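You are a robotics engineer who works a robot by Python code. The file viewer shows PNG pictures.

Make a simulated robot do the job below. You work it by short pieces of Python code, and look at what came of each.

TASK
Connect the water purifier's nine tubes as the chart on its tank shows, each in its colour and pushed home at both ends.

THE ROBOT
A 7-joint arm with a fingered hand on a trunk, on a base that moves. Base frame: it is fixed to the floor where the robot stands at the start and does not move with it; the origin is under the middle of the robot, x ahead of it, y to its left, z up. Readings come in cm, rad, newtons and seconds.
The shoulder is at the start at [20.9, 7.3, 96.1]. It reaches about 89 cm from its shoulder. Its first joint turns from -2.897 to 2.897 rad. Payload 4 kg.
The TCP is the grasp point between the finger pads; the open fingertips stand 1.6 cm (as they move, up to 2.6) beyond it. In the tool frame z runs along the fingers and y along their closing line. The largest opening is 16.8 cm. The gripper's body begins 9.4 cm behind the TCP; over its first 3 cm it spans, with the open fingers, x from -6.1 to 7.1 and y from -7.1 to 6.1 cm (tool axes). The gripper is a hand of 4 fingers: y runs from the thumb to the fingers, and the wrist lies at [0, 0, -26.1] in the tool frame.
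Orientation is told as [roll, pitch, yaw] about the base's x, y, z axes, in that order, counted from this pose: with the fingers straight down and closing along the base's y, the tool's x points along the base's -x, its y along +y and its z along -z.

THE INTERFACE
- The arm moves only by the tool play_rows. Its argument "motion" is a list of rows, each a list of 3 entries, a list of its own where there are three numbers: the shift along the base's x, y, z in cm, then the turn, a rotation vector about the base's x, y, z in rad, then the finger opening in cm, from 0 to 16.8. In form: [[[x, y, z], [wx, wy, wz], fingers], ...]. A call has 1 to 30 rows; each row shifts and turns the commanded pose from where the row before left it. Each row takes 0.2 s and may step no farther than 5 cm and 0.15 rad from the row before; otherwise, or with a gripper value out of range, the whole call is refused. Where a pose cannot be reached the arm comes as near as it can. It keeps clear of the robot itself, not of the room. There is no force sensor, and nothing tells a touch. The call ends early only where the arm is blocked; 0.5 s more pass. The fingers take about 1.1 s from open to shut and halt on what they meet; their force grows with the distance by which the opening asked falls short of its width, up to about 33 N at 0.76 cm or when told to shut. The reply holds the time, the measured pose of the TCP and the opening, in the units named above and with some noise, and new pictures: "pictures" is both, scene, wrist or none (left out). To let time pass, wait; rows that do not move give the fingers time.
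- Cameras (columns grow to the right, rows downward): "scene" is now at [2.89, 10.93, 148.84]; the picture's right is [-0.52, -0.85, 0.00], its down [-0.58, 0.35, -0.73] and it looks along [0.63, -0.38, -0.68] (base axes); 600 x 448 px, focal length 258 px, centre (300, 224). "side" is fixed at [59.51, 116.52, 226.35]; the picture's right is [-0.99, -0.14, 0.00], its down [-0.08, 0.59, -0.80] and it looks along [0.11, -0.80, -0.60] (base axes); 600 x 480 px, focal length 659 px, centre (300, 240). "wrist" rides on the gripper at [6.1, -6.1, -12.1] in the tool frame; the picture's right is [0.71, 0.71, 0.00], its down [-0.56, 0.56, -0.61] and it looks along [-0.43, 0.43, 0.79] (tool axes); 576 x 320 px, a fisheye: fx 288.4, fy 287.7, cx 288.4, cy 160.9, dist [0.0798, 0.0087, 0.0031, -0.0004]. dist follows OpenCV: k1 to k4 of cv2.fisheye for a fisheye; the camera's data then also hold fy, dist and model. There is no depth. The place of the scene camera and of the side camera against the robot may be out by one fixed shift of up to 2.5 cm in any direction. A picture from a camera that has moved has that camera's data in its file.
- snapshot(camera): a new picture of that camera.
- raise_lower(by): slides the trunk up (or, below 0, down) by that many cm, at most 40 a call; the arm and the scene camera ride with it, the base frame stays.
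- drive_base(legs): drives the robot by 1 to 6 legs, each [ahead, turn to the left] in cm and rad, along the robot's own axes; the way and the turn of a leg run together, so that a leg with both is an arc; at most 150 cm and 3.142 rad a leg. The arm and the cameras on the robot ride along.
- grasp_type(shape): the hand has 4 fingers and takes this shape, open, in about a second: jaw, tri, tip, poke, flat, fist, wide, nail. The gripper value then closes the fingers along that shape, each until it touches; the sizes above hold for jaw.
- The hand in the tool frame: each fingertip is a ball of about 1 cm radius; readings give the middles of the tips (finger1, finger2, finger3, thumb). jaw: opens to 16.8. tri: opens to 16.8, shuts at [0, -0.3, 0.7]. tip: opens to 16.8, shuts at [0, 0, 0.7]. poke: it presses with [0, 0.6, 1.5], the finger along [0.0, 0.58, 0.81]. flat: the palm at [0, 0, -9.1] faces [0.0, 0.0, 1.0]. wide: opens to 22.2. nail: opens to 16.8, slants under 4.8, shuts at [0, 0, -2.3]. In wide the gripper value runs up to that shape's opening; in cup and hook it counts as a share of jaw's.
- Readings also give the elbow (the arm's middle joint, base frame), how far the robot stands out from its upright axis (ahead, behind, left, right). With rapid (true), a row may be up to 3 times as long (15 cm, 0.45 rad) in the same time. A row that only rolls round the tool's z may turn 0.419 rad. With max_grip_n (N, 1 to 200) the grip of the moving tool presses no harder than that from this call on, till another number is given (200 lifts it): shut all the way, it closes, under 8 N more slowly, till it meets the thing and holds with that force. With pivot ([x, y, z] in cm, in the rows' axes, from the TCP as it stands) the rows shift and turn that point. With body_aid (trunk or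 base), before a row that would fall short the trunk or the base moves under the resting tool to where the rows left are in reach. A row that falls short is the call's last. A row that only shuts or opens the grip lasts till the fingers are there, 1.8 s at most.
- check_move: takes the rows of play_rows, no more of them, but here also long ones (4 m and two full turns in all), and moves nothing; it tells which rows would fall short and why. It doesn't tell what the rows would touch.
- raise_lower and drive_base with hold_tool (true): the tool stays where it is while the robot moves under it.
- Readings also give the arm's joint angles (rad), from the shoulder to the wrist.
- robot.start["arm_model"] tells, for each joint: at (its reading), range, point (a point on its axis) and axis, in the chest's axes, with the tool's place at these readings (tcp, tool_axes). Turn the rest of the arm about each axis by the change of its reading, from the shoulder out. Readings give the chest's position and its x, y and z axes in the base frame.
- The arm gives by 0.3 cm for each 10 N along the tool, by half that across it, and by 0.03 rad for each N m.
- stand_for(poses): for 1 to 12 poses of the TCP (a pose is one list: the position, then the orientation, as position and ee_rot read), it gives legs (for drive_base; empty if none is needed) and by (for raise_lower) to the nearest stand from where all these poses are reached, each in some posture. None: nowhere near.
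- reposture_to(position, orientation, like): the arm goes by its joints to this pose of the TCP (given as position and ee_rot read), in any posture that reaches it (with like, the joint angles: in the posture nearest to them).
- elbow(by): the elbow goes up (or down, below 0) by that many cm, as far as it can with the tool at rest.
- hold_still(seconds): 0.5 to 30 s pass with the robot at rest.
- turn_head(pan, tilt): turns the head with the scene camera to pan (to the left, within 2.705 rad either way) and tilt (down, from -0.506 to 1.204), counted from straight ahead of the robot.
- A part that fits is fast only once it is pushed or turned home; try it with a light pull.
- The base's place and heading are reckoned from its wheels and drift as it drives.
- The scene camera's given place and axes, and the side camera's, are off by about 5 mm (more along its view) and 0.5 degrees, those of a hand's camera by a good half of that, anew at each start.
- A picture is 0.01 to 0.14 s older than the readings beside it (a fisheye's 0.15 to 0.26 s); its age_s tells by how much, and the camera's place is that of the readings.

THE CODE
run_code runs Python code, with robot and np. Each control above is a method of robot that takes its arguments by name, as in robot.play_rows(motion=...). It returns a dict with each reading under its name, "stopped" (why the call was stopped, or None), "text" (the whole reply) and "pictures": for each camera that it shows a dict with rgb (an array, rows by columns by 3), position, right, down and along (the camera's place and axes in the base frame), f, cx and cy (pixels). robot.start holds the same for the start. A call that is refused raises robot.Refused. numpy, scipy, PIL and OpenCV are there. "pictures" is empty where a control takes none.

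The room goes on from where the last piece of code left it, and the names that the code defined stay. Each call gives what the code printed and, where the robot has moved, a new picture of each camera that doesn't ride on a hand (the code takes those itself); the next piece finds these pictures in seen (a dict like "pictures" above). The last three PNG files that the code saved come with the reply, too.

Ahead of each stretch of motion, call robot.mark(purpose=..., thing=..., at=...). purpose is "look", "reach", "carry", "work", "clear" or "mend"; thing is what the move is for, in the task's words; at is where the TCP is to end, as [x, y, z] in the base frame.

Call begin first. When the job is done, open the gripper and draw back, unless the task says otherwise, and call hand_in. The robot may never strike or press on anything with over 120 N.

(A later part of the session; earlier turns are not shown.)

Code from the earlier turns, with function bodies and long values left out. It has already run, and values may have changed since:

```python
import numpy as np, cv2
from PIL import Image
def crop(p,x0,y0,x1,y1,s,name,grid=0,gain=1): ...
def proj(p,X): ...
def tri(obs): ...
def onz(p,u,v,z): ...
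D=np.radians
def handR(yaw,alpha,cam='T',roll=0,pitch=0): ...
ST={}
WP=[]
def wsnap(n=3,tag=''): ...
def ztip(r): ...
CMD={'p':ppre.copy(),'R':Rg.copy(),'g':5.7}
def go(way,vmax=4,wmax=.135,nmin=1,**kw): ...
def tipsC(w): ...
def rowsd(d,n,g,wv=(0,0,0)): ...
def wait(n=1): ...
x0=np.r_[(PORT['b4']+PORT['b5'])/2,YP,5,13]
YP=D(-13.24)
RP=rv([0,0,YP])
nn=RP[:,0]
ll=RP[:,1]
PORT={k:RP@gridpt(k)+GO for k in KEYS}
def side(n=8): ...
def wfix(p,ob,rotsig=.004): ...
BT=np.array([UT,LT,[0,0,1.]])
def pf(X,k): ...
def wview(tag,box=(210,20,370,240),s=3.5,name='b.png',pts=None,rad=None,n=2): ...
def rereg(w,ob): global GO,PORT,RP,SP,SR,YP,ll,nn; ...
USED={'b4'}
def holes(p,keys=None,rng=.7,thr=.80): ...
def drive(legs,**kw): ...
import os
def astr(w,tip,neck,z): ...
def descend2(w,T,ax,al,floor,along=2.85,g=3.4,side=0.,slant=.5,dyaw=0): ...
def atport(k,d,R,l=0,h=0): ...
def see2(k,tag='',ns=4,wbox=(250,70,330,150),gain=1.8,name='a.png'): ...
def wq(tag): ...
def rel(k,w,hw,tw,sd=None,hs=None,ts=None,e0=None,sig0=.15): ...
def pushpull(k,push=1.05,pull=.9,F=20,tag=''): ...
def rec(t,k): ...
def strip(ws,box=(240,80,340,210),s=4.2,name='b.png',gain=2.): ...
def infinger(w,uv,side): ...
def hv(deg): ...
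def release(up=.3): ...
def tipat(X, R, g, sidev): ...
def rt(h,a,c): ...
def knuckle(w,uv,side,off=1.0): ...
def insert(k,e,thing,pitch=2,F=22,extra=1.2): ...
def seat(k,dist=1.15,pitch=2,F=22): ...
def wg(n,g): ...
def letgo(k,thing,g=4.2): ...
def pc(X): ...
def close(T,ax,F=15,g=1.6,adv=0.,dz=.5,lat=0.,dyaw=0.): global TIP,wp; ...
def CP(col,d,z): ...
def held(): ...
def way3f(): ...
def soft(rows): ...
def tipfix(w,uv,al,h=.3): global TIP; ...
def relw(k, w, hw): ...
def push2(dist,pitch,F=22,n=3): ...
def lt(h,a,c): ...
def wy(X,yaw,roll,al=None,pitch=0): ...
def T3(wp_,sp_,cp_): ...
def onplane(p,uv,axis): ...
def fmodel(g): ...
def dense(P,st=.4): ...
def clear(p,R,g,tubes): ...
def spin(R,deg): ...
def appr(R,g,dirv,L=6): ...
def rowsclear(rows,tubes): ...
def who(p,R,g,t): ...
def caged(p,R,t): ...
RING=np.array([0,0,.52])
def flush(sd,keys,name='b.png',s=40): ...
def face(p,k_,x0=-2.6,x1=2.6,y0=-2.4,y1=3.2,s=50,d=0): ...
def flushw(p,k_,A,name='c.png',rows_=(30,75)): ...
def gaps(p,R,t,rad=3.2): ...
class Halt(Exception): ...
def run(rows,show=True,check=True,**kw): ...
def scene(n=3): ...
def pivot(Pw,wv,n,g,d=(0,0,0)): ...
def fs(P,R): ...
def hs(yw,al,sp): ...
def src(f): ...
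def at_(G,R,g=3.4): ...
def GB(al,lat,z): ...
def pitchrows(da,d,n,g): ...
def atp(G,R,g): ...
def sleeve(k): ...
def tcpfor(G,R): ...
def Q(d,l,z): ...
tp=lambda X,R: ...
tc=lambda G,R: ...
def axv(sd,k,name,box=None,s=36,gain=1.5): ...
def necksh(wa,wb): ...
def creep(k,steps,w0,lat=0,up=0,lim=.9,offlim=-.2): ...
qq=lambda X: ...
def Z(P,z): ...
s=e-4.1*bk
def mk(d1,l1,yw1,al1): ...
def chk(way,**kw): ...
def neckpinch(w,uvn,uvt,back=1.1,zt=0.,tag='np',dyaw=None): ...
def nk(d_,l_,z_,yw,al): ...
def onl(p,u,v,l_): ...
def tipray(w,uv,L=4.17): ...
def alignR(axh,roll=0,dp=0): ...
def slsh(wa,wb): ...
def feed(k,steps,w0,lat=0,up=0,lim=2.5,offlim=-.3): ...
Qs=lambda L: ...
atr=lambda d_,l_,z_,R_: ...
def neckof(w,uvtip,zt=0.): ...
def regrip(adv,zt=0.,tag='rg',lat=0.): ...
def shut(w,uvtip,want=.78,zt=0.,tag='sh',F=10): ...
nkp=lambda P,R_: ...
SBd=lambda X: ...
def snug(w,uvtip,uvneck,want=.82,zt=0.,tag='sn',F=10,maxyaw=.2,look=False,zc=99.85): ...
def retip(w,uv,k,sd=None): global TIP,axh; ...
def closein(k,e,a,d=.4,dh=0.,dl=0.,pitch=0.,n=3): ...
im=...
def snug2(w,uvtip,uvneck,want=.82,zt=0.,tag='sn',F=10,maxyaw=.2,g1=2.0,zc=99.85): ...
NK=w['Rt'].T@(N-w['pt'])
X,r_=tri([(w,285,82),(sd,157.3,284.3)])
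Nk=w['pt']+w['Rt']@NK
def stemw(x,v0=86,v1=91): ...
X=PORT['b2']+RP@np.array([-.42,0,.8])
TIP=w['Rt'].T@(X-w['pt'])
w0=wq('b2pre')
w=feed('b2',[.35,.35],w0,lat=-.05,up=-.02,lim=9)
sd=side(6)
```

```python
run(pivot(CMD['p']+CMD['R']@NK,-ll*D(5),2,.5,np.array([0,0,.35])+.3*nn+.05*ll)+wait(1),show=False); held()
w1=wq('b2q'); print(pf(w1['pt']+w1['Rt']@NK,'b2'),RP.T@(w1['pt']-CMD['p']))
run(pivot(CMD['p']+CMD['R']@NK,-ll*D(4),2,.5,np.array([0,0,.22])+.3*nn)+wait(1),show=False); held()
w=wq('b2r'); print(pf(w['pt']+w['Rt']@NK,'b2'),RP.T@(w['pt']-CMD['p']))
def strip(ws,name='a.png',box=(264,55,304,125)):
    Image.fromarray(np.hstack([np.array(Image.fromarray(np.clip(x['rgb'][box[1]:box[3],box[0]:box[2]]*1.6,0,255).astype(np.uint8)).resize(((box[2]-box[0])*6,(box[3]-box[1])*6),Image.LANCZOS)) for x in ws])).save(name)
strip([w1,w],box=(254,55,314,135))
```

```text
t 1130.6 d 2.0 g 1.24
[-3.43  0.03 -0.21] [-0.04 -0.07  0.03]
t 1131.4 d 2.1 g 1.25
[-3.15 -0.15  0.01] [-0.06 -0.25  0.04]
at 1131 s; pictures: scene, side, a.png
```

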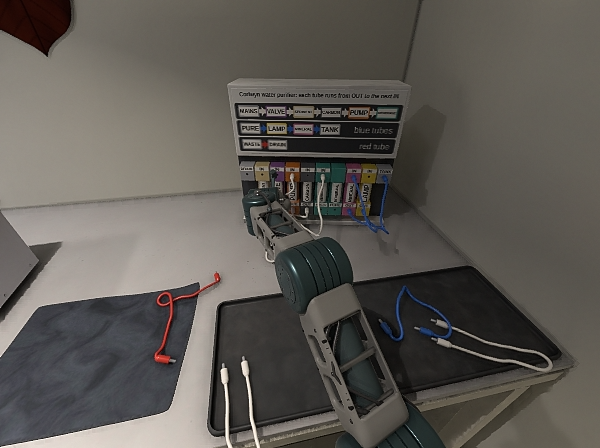

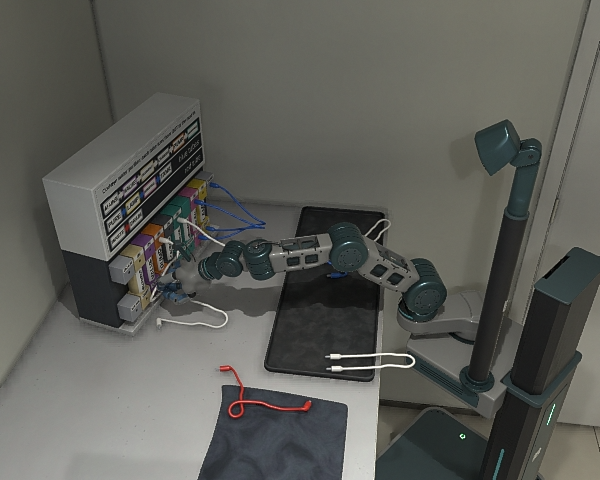

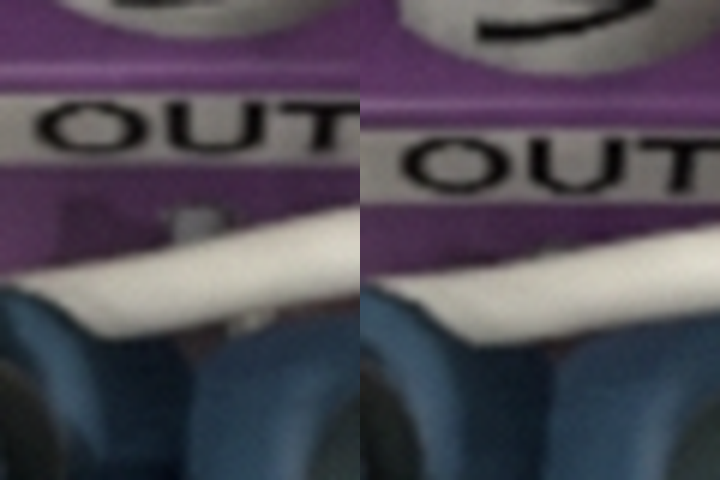

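```python
run(wg(2,.5),max_grip_n=28,show=False,check=False); held()
w1=wq('b2s'); print(pf(w1['pt']+w1['Rt']@NK,'b2'),RP.T@(w1['pt']-CMD['p']))
w=feed('b2',[.3,.3,.3],w1,lat=.05,lim=99,offlim=-.45); print(pf(w['pt']+w['Rt']@NK,'b2'),(np.array(ST['fingertips'])@BT.T).round(2).tolist())
strip(WP[-4:],box=(254,65,314,145))
```

```text
t 1131.8 d 2.1 g 1.25
[-3.14 -0.14  0.01] [-0.05 -0.23  0.04]
step 0.3 shift (np.float64(-5.0), np.float64(-1.4), 0.9) d 1.9 off [-0.22 -0.22  0.04] tip [ 0.63 -0.01  1.09]
step 0.3 shift (np.float64(-5.0), np.float64(1.4), 0.9) d 1.9 off [-0.32 -0.23  0.13] tip [ 0.83 -0.02  1.18]
step 0.3 shift (np.float64(-5.0), np.float64(2.8), 0.91) d 1.9 off [-0.54 -0.13  0.14] tip [0.91 0.09 1.16]
[-2.74  0.02  0.1 ] [[0.65, -0.59, 0.48], [-0.98, -0.99, 0.53], [-0.98, 0.91, 0.49], [0.69, 0.76, 0.46]]
at 1134 s; pictures: scene, side, a.png
```

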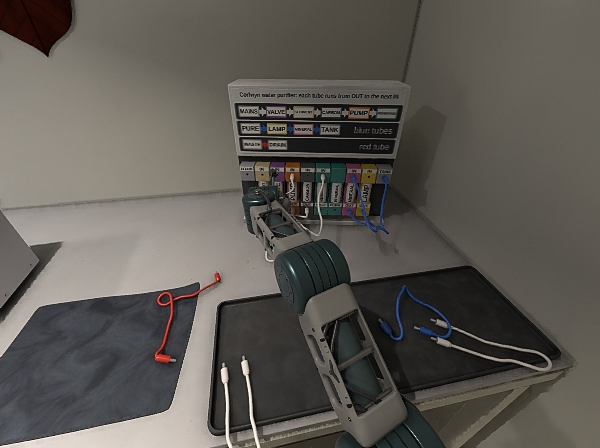

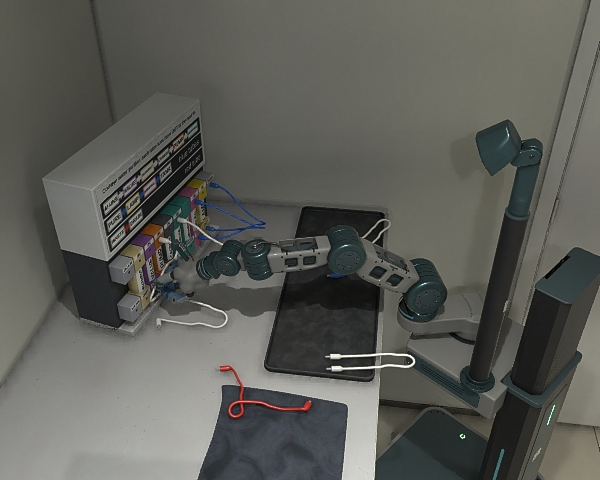

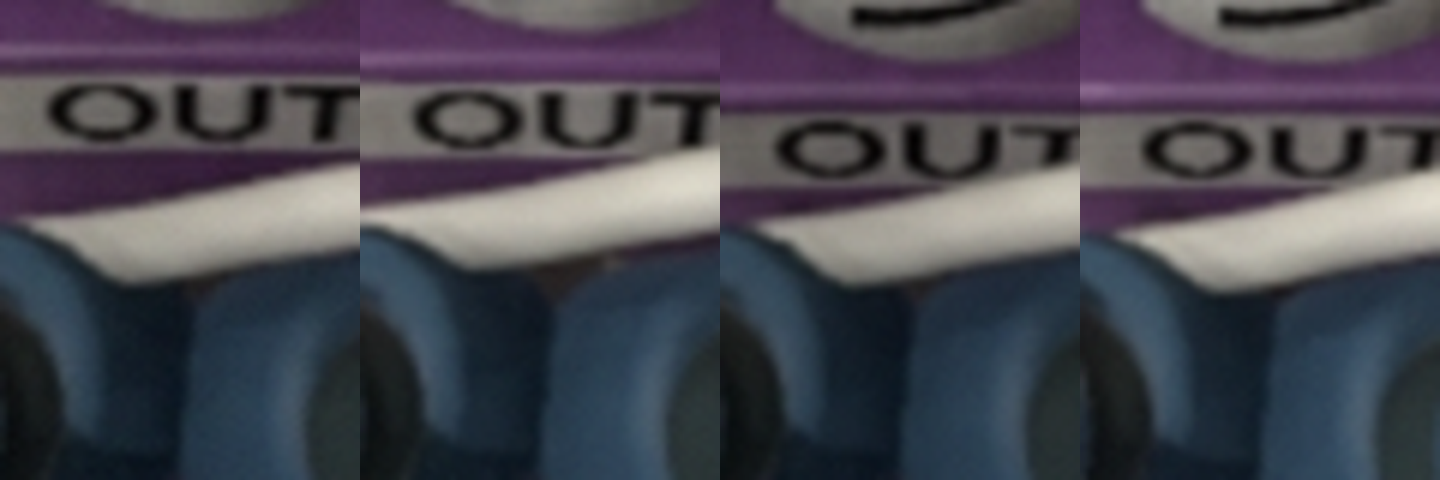

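```python
for x in WP[-5:]:
    ob=holes(x,['b0','b1','b5','b6']); y=wfix(x,ob) if len(ob)>=2 else x
    print(x['tag'],list(ob),qq(tipsC(x)[1:3].mean(0)),qq(tipsC(y)[1:3].mean(0)))
for x in WP:
    if x['tag'] in('b2c','b2d'):
        ob=holes(x,['b0','b1','b5','b6']); y=wfix(x,ob) if len(ob)>=2 else x
        print(x['tag'],list(ob),qq(tipsC(x)[1:3].mean(0)),qq(tipsC(y)[1:3].mean(0)))
w=wsnap(3,'b2t'); Image.fromarray(cv2.resize(np.clip(w['rgb'][20:240,140:440]*1.6,0,255).astype(np.uint8),None,fx=4,fy=4,interpolation=cv2.INTER_CUBIC)).save('a.png')
sd=side(8); axv(sd,'b2','b.png')
```

```text
b2r ['b0', 'b6'] [[  3.76   4.78 106.24]] [[  3.8    5.02 106.15]]
b2s ['b0', 'b6'] [[  3.74   4.79 106.24]] [[  3.78   5.08 106.29]]
feed ['b0', 'b6'] [[  3.62   4.81 106.36]] [[  3.69   5.05 106.4 ]]
feed ['b0', 'b6'] [[  3.42   4.8  106.44]] [[  3.44   5.09 106.51]]
feed ['b0', 'b6'] [[  3.34   4.9  106.45]] [[  3.42   5.15 106.49]]
b2c ['b0', 'b6'] [[  3.94   4.99 106.12]] [[  3.92   5.13 106.23]]
b2d ['b0', 'b6'] [[  3.46   4.89 106.05]] [[  3.38   5.07 106.25]]
at 1134 s; pictures: a.png, b.png
```

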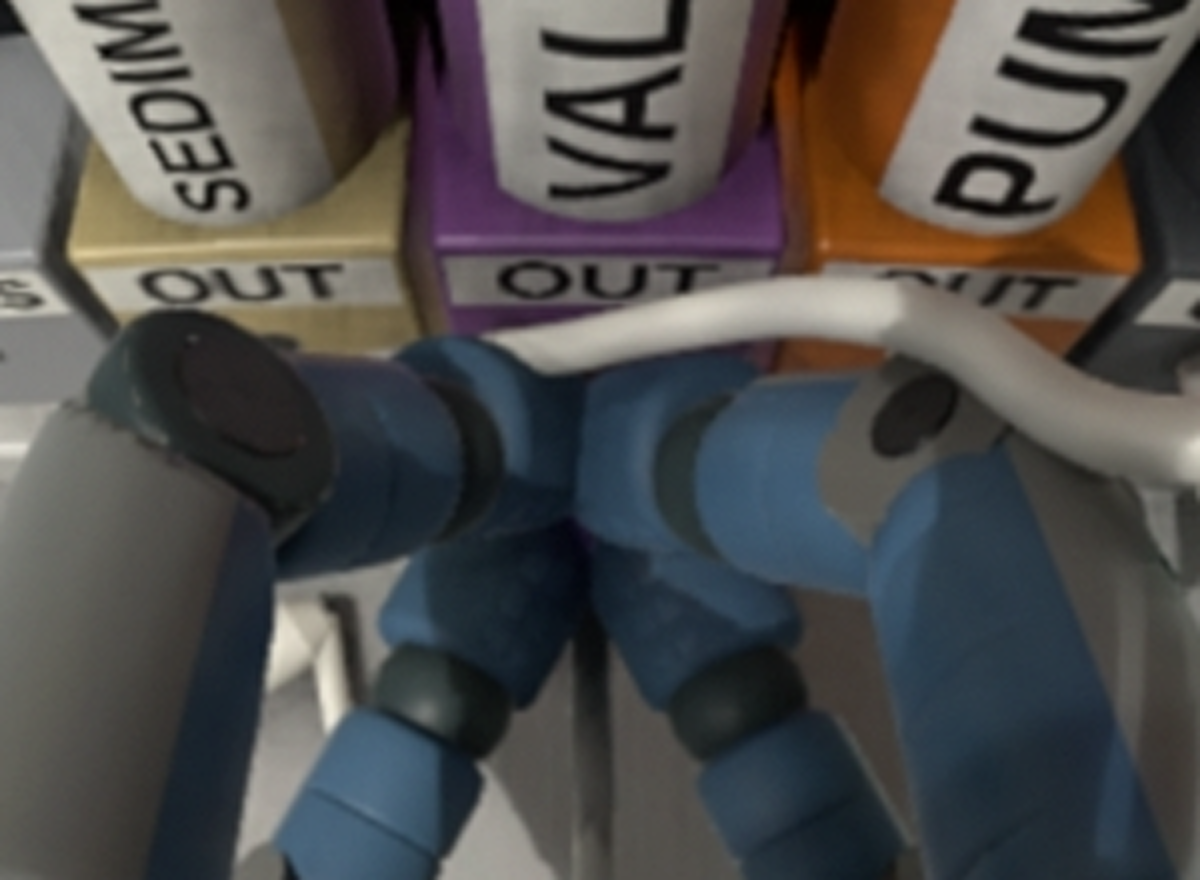

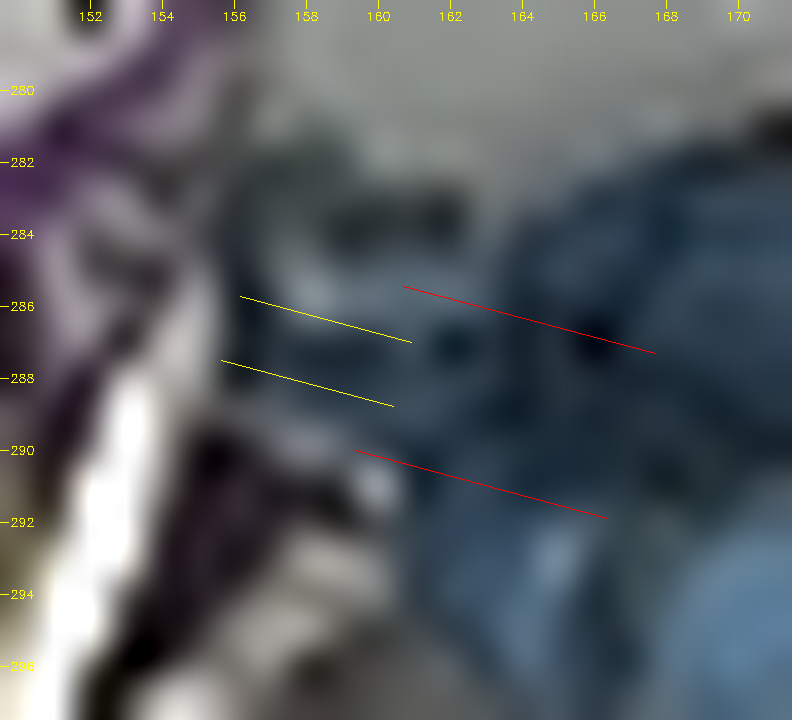

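```python
run(rowsd(-nn*.45,1,.5)+rowsd(-nn*.25,1,2.6)+rowsd(-nn*.3,1,3.2)+wg(1,3.2),max_grip_n=10,show=False,check=False)
w=wview('b2u',box=(230,50,350,190),s=6); sd=side(8); flush(sd,['b2','t3'],'a.png')
a_=np.linspace(0,2*np.pi,24); C=np.vstack([PORT['b2']-d_*nn+.65*(np.cos(a_)[:,None]*ll+np.sin(a_)[:,None]*np.array([0,0,1.])) for d_ in (0,2.15)])
ob=holes(w,['b0','b1','b5','b6']); y=wfix(w,ob) if len(ob)>=2 else w; print(list(ob))
def rings(y,k,name='b.png',half=(45,25,45,65),s=8,gain=1.6):
    a_=np.linspace(0,2*np.pi,24); C=np.vstack([PORT[k]-d_*nn+r_*(np.cos(a_)[:,None]*ll+np.sin(a_)[:,None]*np.array([0,0,1.])) for d_,r_ in ((0,.65),(2.8,.3))])
    u=np.round(proj(y,PORT[k])).astype(int); x0,y0=max(0,u[0]-half[0]),max(0,u[1]-half[1])
    im=cv2.resize(np.clip(y['rgb'][y0:u[1]+half[3],x0:u[0]+half[2]]*gain,0,255).astype(np.uint8),None,fx=s,fy=s,interpolation=cv2.INTER_CUBIC)
    for q in proj(y,C): cv2.circle(im,(int((q[0]+.5-x0)*s),int((q[1]+.5-y0)*s)),1,(255,0,0),-1)
    Image.fromarray(im).save(name)
rings(y,'b2')
```

```text
['b6']
at 1135 s; pictures: scene, side, a.png, b.png
```

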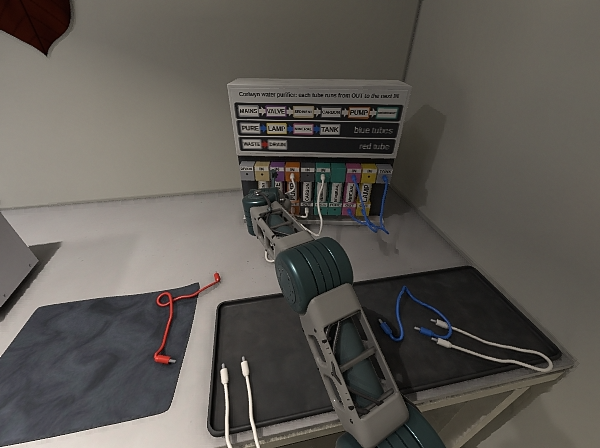

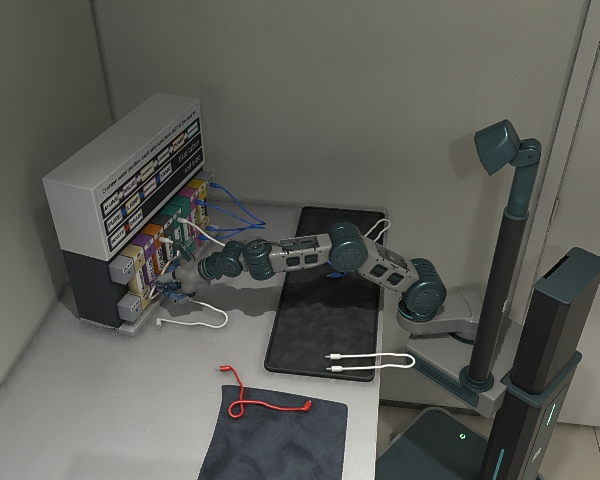

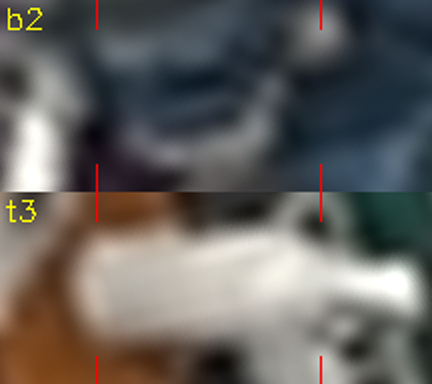

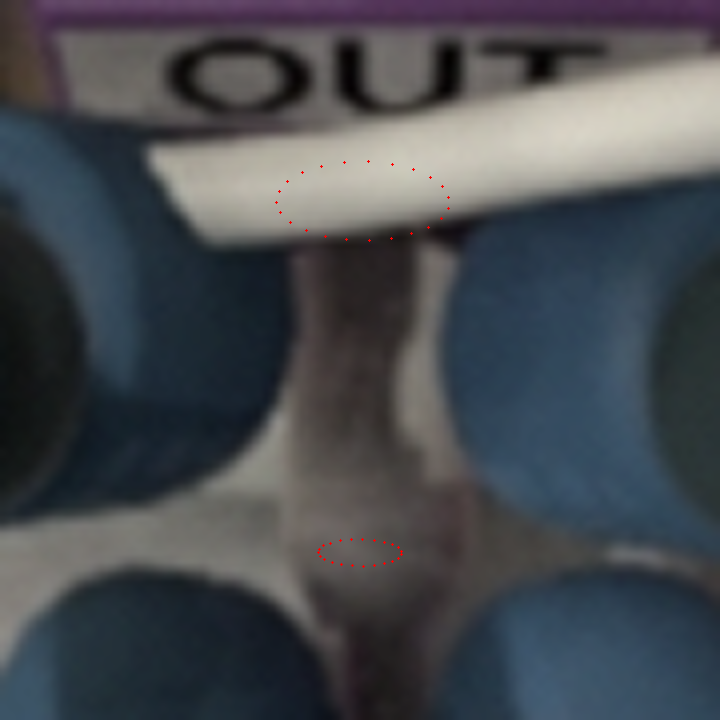

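```python
w=wsnap(5,'b2v'); ob=holes(w,['b0','b1','b5','b6','b9'],thr=.7); print(ob); y=wfix(w,ob) if len(ob)>=2 else w
a_=np.linspace(0,2*np.pi,24); C=np.vstack([PORT[k]-d_*nn+r_*(np.cos(a_)[:,None]*ll+np.sin(a_)[:,None]*np.array([0,0,1.])) for d_,r_ in ((0,.65),(2.8,.3)) for k in('b0','b1','b2','b3','b4','b5','b6')])
s=3; x0,y0=100,30; im=cv2.resize(np.clip(y['rgb'][y0:230,x0:576]*1.7,0,255).astype(np.uint8),None,fx=s,fy=s,interpolation=cv2.INTER_CUBIC)
for q in proj(y,C): cv2.circle(im,(int((q[0]+.5-x0)*s),int((q[1]+.5-y0)*s)),1,(255,0,0),-1)
Image.fromarray(im).save('a.png'); rings(y,'b2',gain=2.6); print(qq(tipsC(y)))
```

```text
Traceback (most recent call last):
  File "code538", line 1, in <module>
    w=wsnap(5,'b2v'); ob=holes(w,['b0','b1','b5','b6','b9'],thr=.7); print(ob); y=wfix(w,ob) if len(ob)>=2 else w
                         ~~~~~^^^^^^^^^^^^^^^^^^^^^^^^^^^^^^^^^^^^^
  File "code69", line 7, in holes
    uv=proj(p,PORT[k])
              ~~~~^^^
KeyError: 'b9'
at 1135 s; pictures: none, as the robot has not moved
```

```python
ob=holes(w,['b0','b1','b5','b6'],thr=.7); print(ob); y=wfix(w,ob) if len(ob)>=2 else w
a_=np.linspace(0,2*np.pi,24); C=np.vstack([PORT[k]-d_*nn+r_*(np.cos(a_)[:,None]*ll+np.sin(a_)[:,None]*np.array([0,0,1.])) for d_,r_ in ((0,.65),(2.8,.3)) for k in('b0','b1','b2','b3','b4','b5','b6')])
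s=3; x0,y0=100,30; im=cv2.resize(np.clip(y['rgb'][y0:230,x0:576]*1.7,0,255).astype(np.uint8),None,fx=s,fy=s,interpolation=cv2.INTER_CUBIC)
for q in proj(y,C): cv2.circle(im,(int((q[0]+.5-x0)*s),int((q[1]+.5-y0)*s)),1,(255,0,0),-1)
Image.fromarray(im).save('a.png'); rings(y,'b2',gain=2.6); print(qq(tipsC(y)))
```

```text
{'b6': array([549.61, 115.81])}
[[  1.7    2.77 108.87]
 [  3.98   3.02 105.76]
 [  4.09   6.59 105.81]
 [  1.61   6.85 108.74]]
at 1135 s; pictures: a.png, b.png
```

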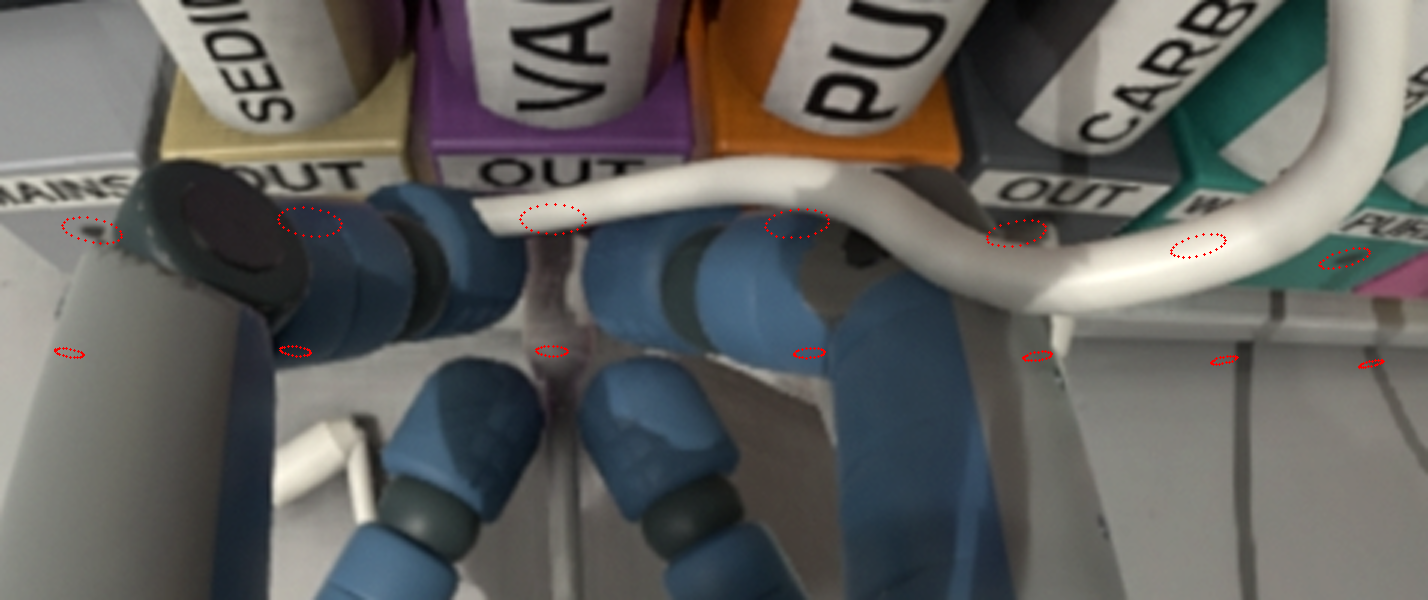

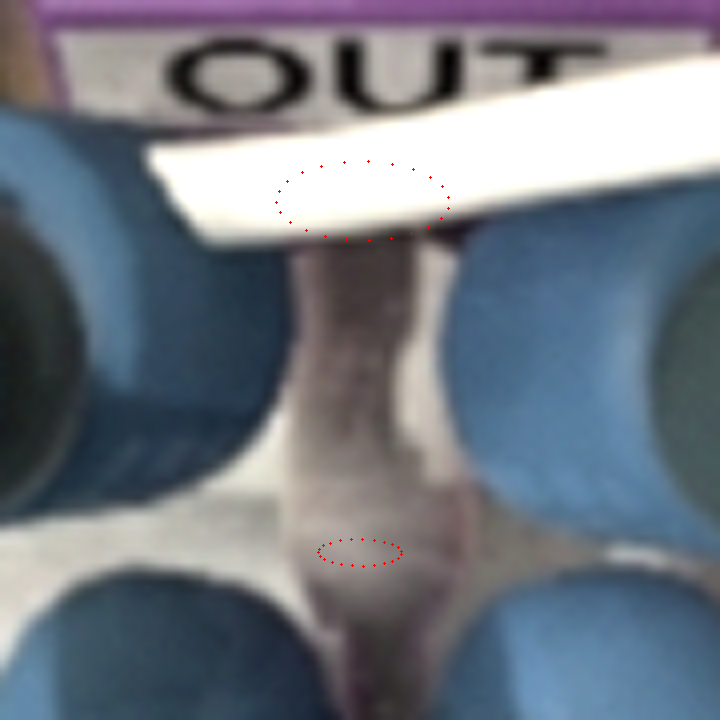

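```python
print(RING, ztip(1.3), ztip(2.1))
off=y['pt']-CMD['p']; print(RP.T@off)
robot.mark(purpose='work',thing='white tube plug: push home (b2)',at=[float(x) for x in Q(3.5,5,106.05)])
R1=handR(YP,D(24)); R2=handR(YP,D(10))
def ringat(P,R,g): return P-R@np.array([0,0,ztip(g/2+.9)])
go([(ringat(Q(3.8,5.2,106.6),R1,2.6),R1,2.6),(ringat(Q(4.45,5.2,106.0),R2,2.0),R2,2.0)],vmax=1.0,wmax=.09,show=False); run(wait(1),show=False)
w=wsnap(4,'b2w'); ob=holes(w,['b0','b1','b5','b6'],thr=.7); y=wfix(w,ob) if len(ob)>=2 else w; print(list(ob),qq(tipsC(y)),qq(tipsC(y).mean(0)),RP.T@(y['pt']-CMD['p']))
rings(y,'b2',gain=2.0,half=(55,35,55,65),s=7)
sd=side(6); crop(sd,140,265,215,320,12,'a.png',grid=5,gain=1.3)
```

```text
[0.   0.   0.52] 0.7 0.7
[ 0.18 -0.29  0.18]
['b0', 'b5', 'b6'] [[  4.02   3.63 107.5 ]
 [  4.47   3.67 104.88]
 [  4.58   6.38 104.88]
 [  4.08   6.44 107.5 ]] [[  4.29   5.03 106.19]] [ 0.21 -0.16  0.16]
at 1138 s; pictures: scene, side, b.png, a.png
```

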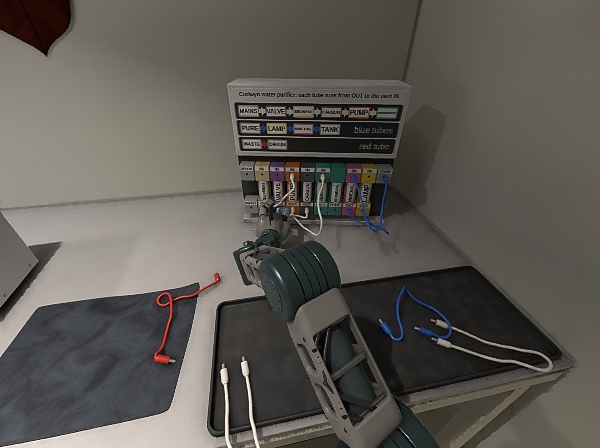

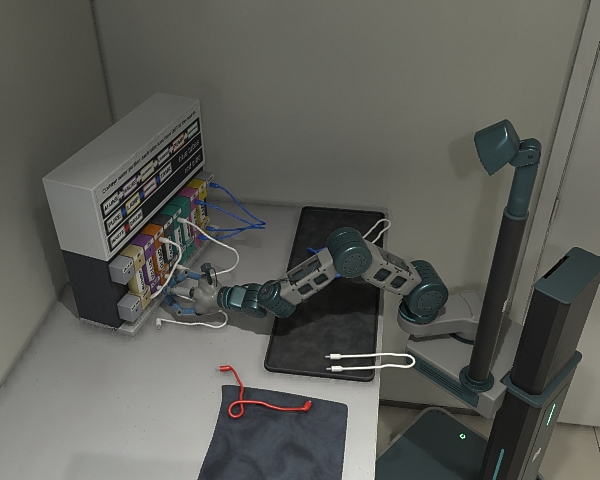

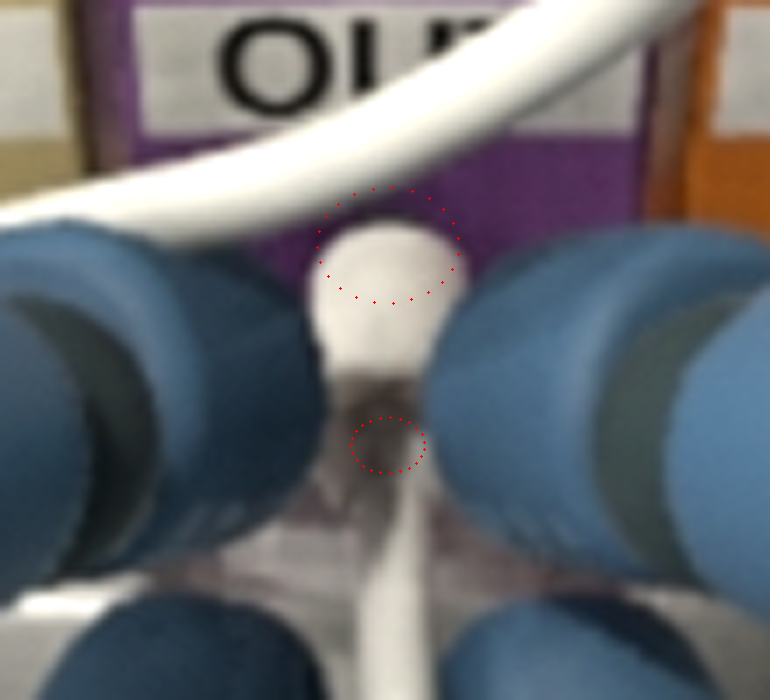

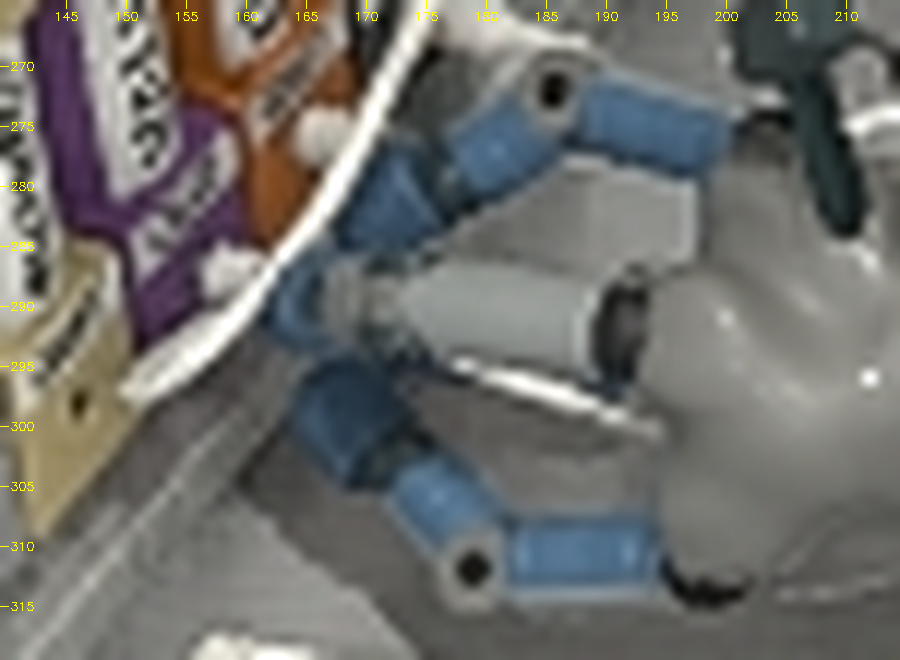

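```python
run(rowsd([0,0,-.17],1,.5)+wg(2,.5),max_grip_n=30,show=False,check=False); held()
def pushes(k,steps,hk,lat=0,up=0,offlim=-.9,half=(28,22,28,30)):
    ims=[]
    for i,s in enumerate([0]+list(steps)):
        if s: run(rowsd(RP@np.array([s,lat*(i==1),up*(i==1)]),1,CMD['g'])+wait(1),show=False,check=False)
        w=wsnap(2,'push'); ob=holes(w,hk,thr=.7); y=wfix(w,ob) if len(ob)>=2 else w; o=RP.T@(y['pt']-CMD['p']); f=np.array(ST['fingertips'])
        print(s,len(ob),'ring',pf(tipsC(y).mean(0),k).round(2),'off',o.round(2),'d',np.linalg.norm(f[1]-f[2]).round(2),ST['gripper_width'])
        rings(y,k,'_r.png',half=half,s=5,gain=1.8); ims.append(np.array(Image.open('_r.png'))); os.remove('_r.png')
        if o[0]<offlim: break
    h=min(i.shape[0] for i in ims); Image.fromarray(np.hstack([i[:h] for i in ims])).save('a.png'); return y
y=pushes('b2',[.4,.35,.3,.3],['b0','b1','b5','b6'],offlim=-.6)
```

```text
t 1138.9 d 1.69 g 0.79
0 3 ring [-4.4  -0.02 -0.06] off [ 0.2  -0.18  0.18] d 1.69 0.79
0.4 3 ring [-4.28  0.1  -0.05] off [-0.07 -0.06  0.19] d 1.69 0.79
0.35 3 ring [-4.13  0.22 -0.06] off [-0.28  0.06  0.18] d 1.69 0.79
0.3 3 ring [-4.03  0.25 -0.12] off [-0.48  0.09  0.12] d 1.69 0.86
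0.3 3 ring [-3.86  0.27 -0.03] off [-0.59  0.11  0.18] d 1.61 0.93
at 1143 s; pictures: scene, side, a.png
```

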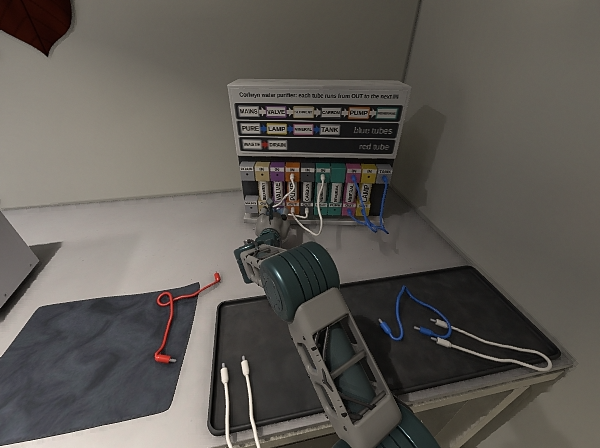

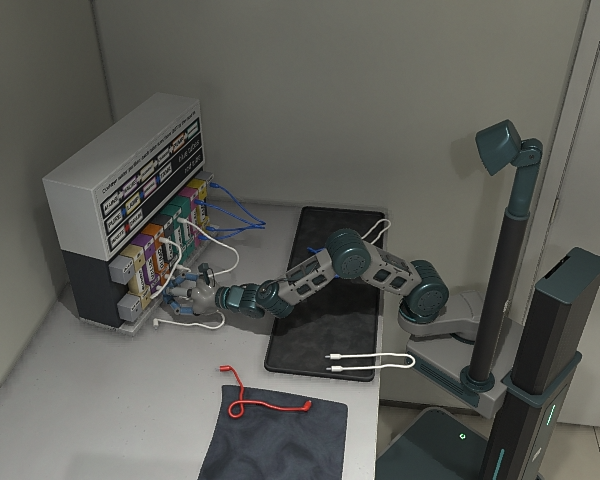

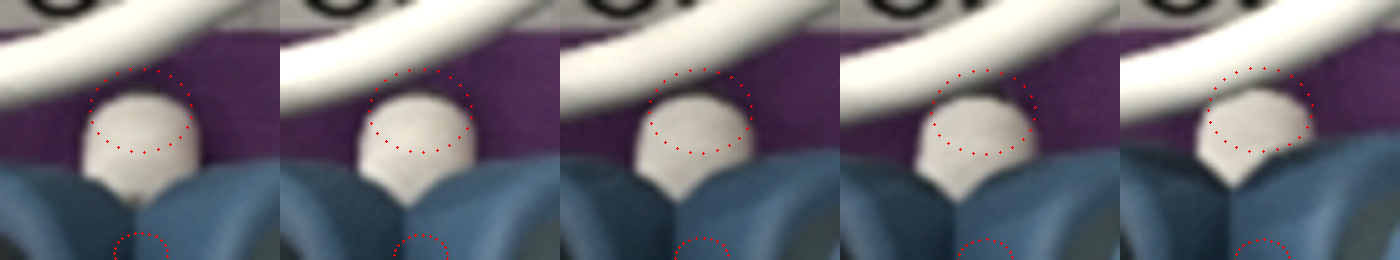

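```python
run(rowsd(-ll*.3,2,.5)+wait(1),show=False,check=False)
y=pushes('b2',[.25,.25],['b0','b1','b5','b6'],lat=-.05,offlim=-.95); print((np.array(ST['fingertips'])@BT.T).round(2).tolist())
```

```text
0 3 ring [-3.87  0.14 -0.09] off [-0.58  0.26  0.18] d 1.72 0.89
0.25 3 ring [-3.49  0.02 -0.12] off [-0.46  0.19  0.15] d 1.72 0.89
0.25 3 ring [-3.41  0.02 -0.05] off [-0.65  0.2   0.25] d 1.76 0.8
[[0.79, -0.74, 0.53], [-0.96, -0.89, 0.64], [-0.95, 0.87, 0.56], [0.73, 0.62, 0.49]]
at 1145 s; pictures: scene, side, a.png
```

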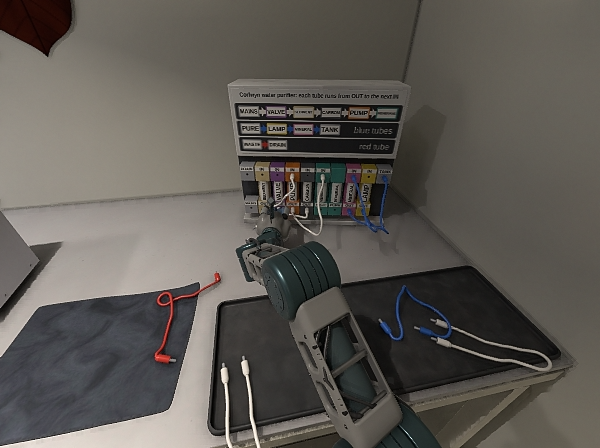

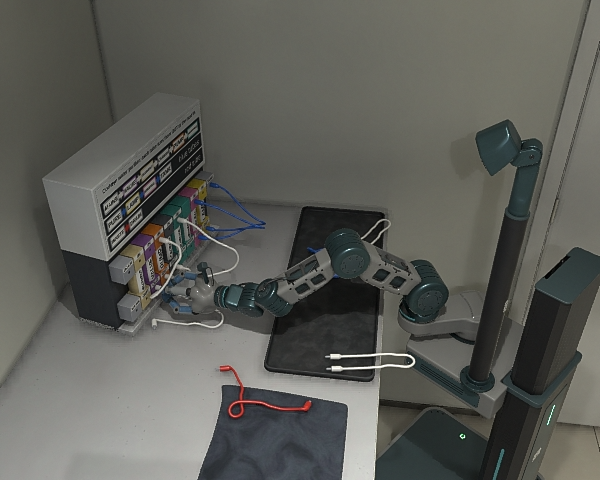

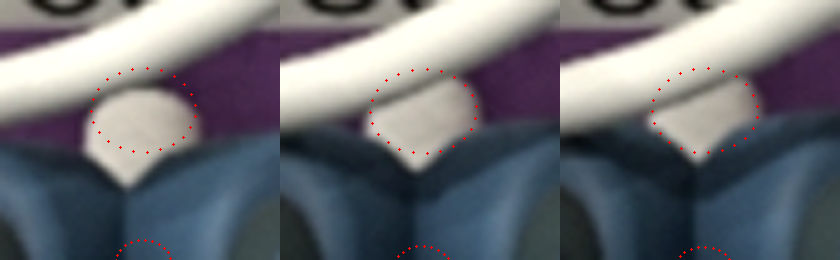

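```python
run(rowsd(-nn*.8+ll*.3,1,.5)+rowsd(-nn*.7,2,.5)+wait(1),max_grip_n=8,show=False,check=False)
y=pushes('b2',[],['b0','b1','b5','b6'],half=(40,25,40,45))
sd=side(8); crop(sd,135,270,250,350,9,'b.png',grid=10,gain=1.2)
```

```text
0 3 ring [-3.83 -0.02 -0.11] off [ 0.4  -0.16  0.16] d 1.74 0.71
at 1147 s; pictures: scene, side, a.png, b.png
```

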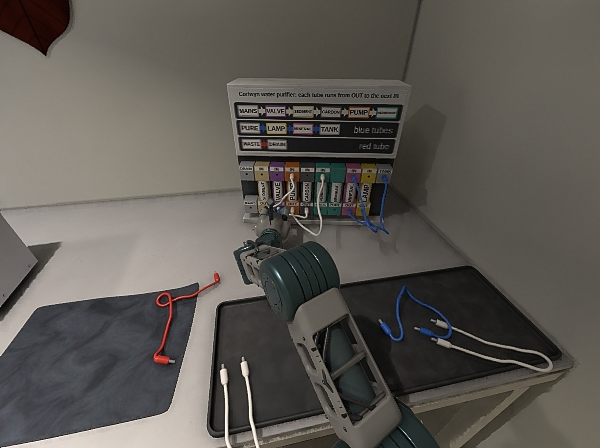

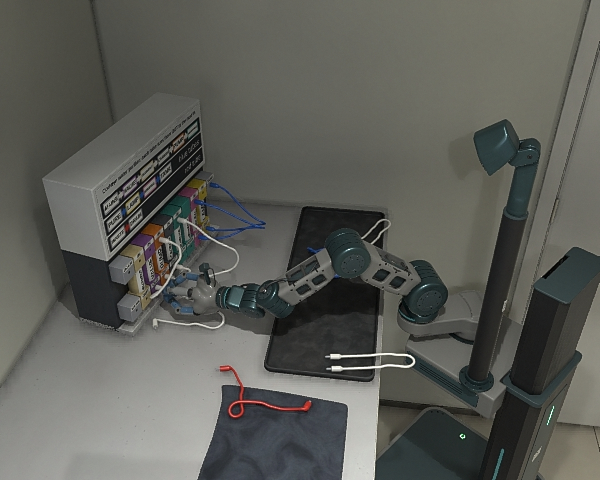

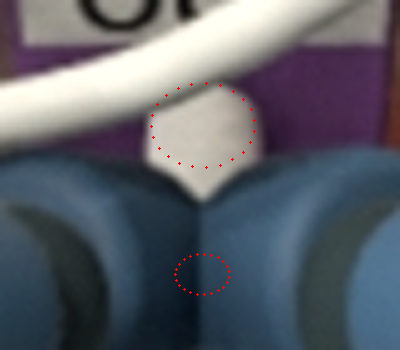

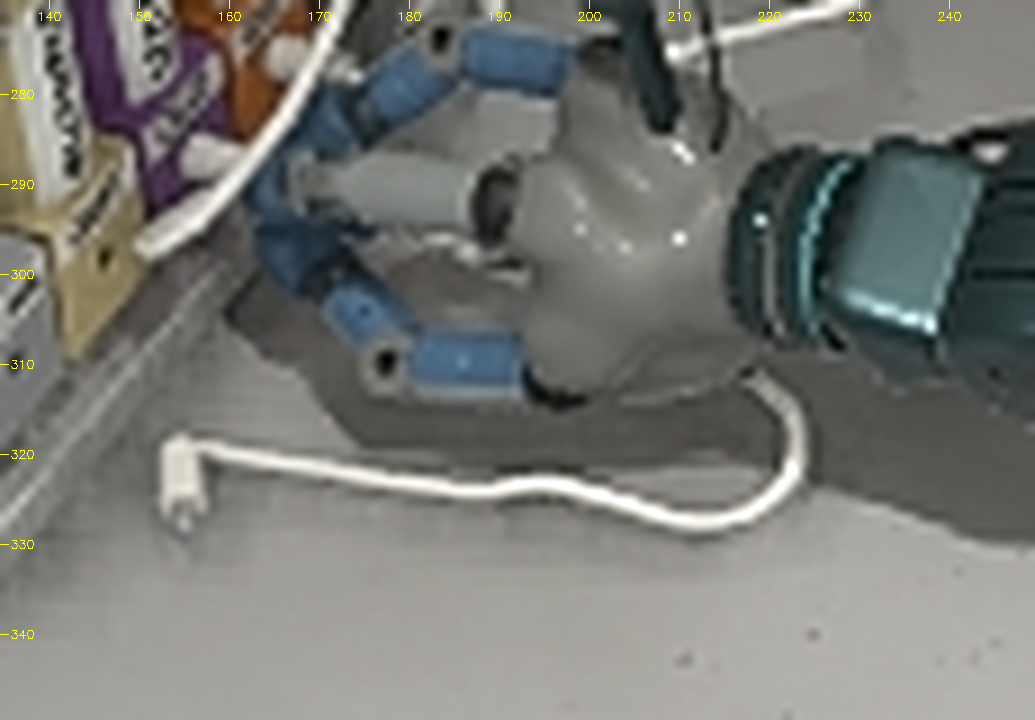

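```python
USED.add('b2')
print({k:v for k,v in ST.items() if k not in('pictures','text')})
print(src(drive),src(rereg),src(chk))
print({k:PORT[k].round(1) for k in('b0','b1','b2','t0','t1','t2','t4','t8','b5','b6')})
for uv in [(154.5,319.3),(154.8,327.5),(160,319.7),(170,321.5),(180,323.3),(190,324),(196,323.5),(205,326),(212,327.5),(220,325),(223,319)]: print(uv,qq(onz(sd,*uv,99.5)))
crop(sd,340,200,600,480,3.5,'a.png',grid=20,gain=1.5)
```

```text
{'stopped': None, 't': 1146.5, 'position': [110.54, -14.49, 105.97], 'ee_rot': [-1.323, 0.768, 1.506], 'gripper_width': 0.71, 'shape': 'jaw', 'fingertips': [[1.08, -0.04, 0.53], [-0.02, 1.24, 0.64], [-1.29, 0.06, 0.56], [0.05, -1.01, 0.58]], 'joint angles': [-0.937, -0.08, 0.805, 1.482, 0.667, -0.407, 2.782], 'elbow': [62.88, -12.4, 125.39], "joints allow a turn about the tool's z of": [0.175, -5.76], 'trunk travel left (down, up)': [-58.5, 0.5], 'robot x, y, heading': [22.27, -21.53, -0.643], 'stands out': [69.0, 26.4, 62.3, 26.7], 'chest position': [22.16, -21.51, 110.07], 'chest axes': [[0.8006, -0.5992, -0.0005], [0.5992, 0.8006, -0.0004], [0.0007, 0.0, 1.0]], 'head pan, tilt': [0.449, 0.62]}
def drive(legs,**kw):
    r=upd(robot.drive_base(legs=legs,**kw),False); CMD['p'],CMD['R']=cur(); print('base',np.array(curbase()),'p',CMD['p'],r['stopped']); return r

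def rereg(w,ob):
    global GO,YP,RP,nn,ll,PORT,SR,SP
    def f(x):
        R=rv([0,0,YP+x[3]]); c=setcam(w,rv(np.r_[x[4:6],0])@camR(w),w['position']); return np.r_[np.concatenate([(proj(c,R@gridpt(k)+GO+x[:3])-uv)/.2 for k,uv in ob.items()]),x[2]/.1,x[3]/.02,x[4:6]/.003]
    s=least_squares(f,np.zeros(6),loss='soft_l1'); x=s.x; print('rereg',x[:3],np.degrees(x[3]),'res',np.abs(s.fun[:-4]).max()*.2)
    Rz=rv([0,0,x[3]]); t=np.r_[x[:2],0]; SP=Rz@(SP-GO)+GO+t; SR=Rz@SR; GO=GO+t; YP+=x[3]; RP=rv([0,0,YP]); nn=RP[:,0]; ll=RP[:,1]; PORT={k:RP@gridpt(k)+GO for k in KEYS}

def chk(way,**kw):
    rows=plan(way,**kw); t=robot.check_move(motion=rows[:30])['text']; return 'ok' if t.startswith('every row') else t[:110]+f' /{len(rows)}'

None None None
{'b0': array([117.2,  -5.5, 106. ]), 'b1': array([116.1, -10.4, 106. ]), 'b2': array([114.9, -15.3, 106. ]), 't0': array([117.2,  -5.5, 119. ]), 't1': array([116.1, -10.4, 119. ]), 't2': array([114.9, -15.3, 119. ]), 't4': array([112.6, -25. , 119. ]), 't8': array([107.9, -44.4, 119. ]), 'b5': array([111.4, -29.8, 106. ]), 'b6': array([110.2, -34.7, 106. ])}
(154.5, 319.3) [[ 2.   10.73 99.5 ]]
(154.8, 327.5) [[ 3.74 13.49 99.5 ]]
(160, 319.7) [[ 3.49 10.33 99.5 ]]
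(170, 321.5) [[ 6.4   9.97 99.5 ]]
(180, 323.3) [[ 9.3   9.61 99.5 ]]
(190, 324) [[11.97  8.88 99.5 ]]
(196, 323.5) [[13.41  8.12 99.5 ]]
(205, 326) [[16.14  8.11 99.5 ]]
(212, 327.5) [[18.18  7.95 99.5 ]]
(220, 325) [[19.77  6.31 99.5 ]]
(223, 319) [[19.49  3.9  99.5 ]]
at 1147 s; pictures: a.png
```

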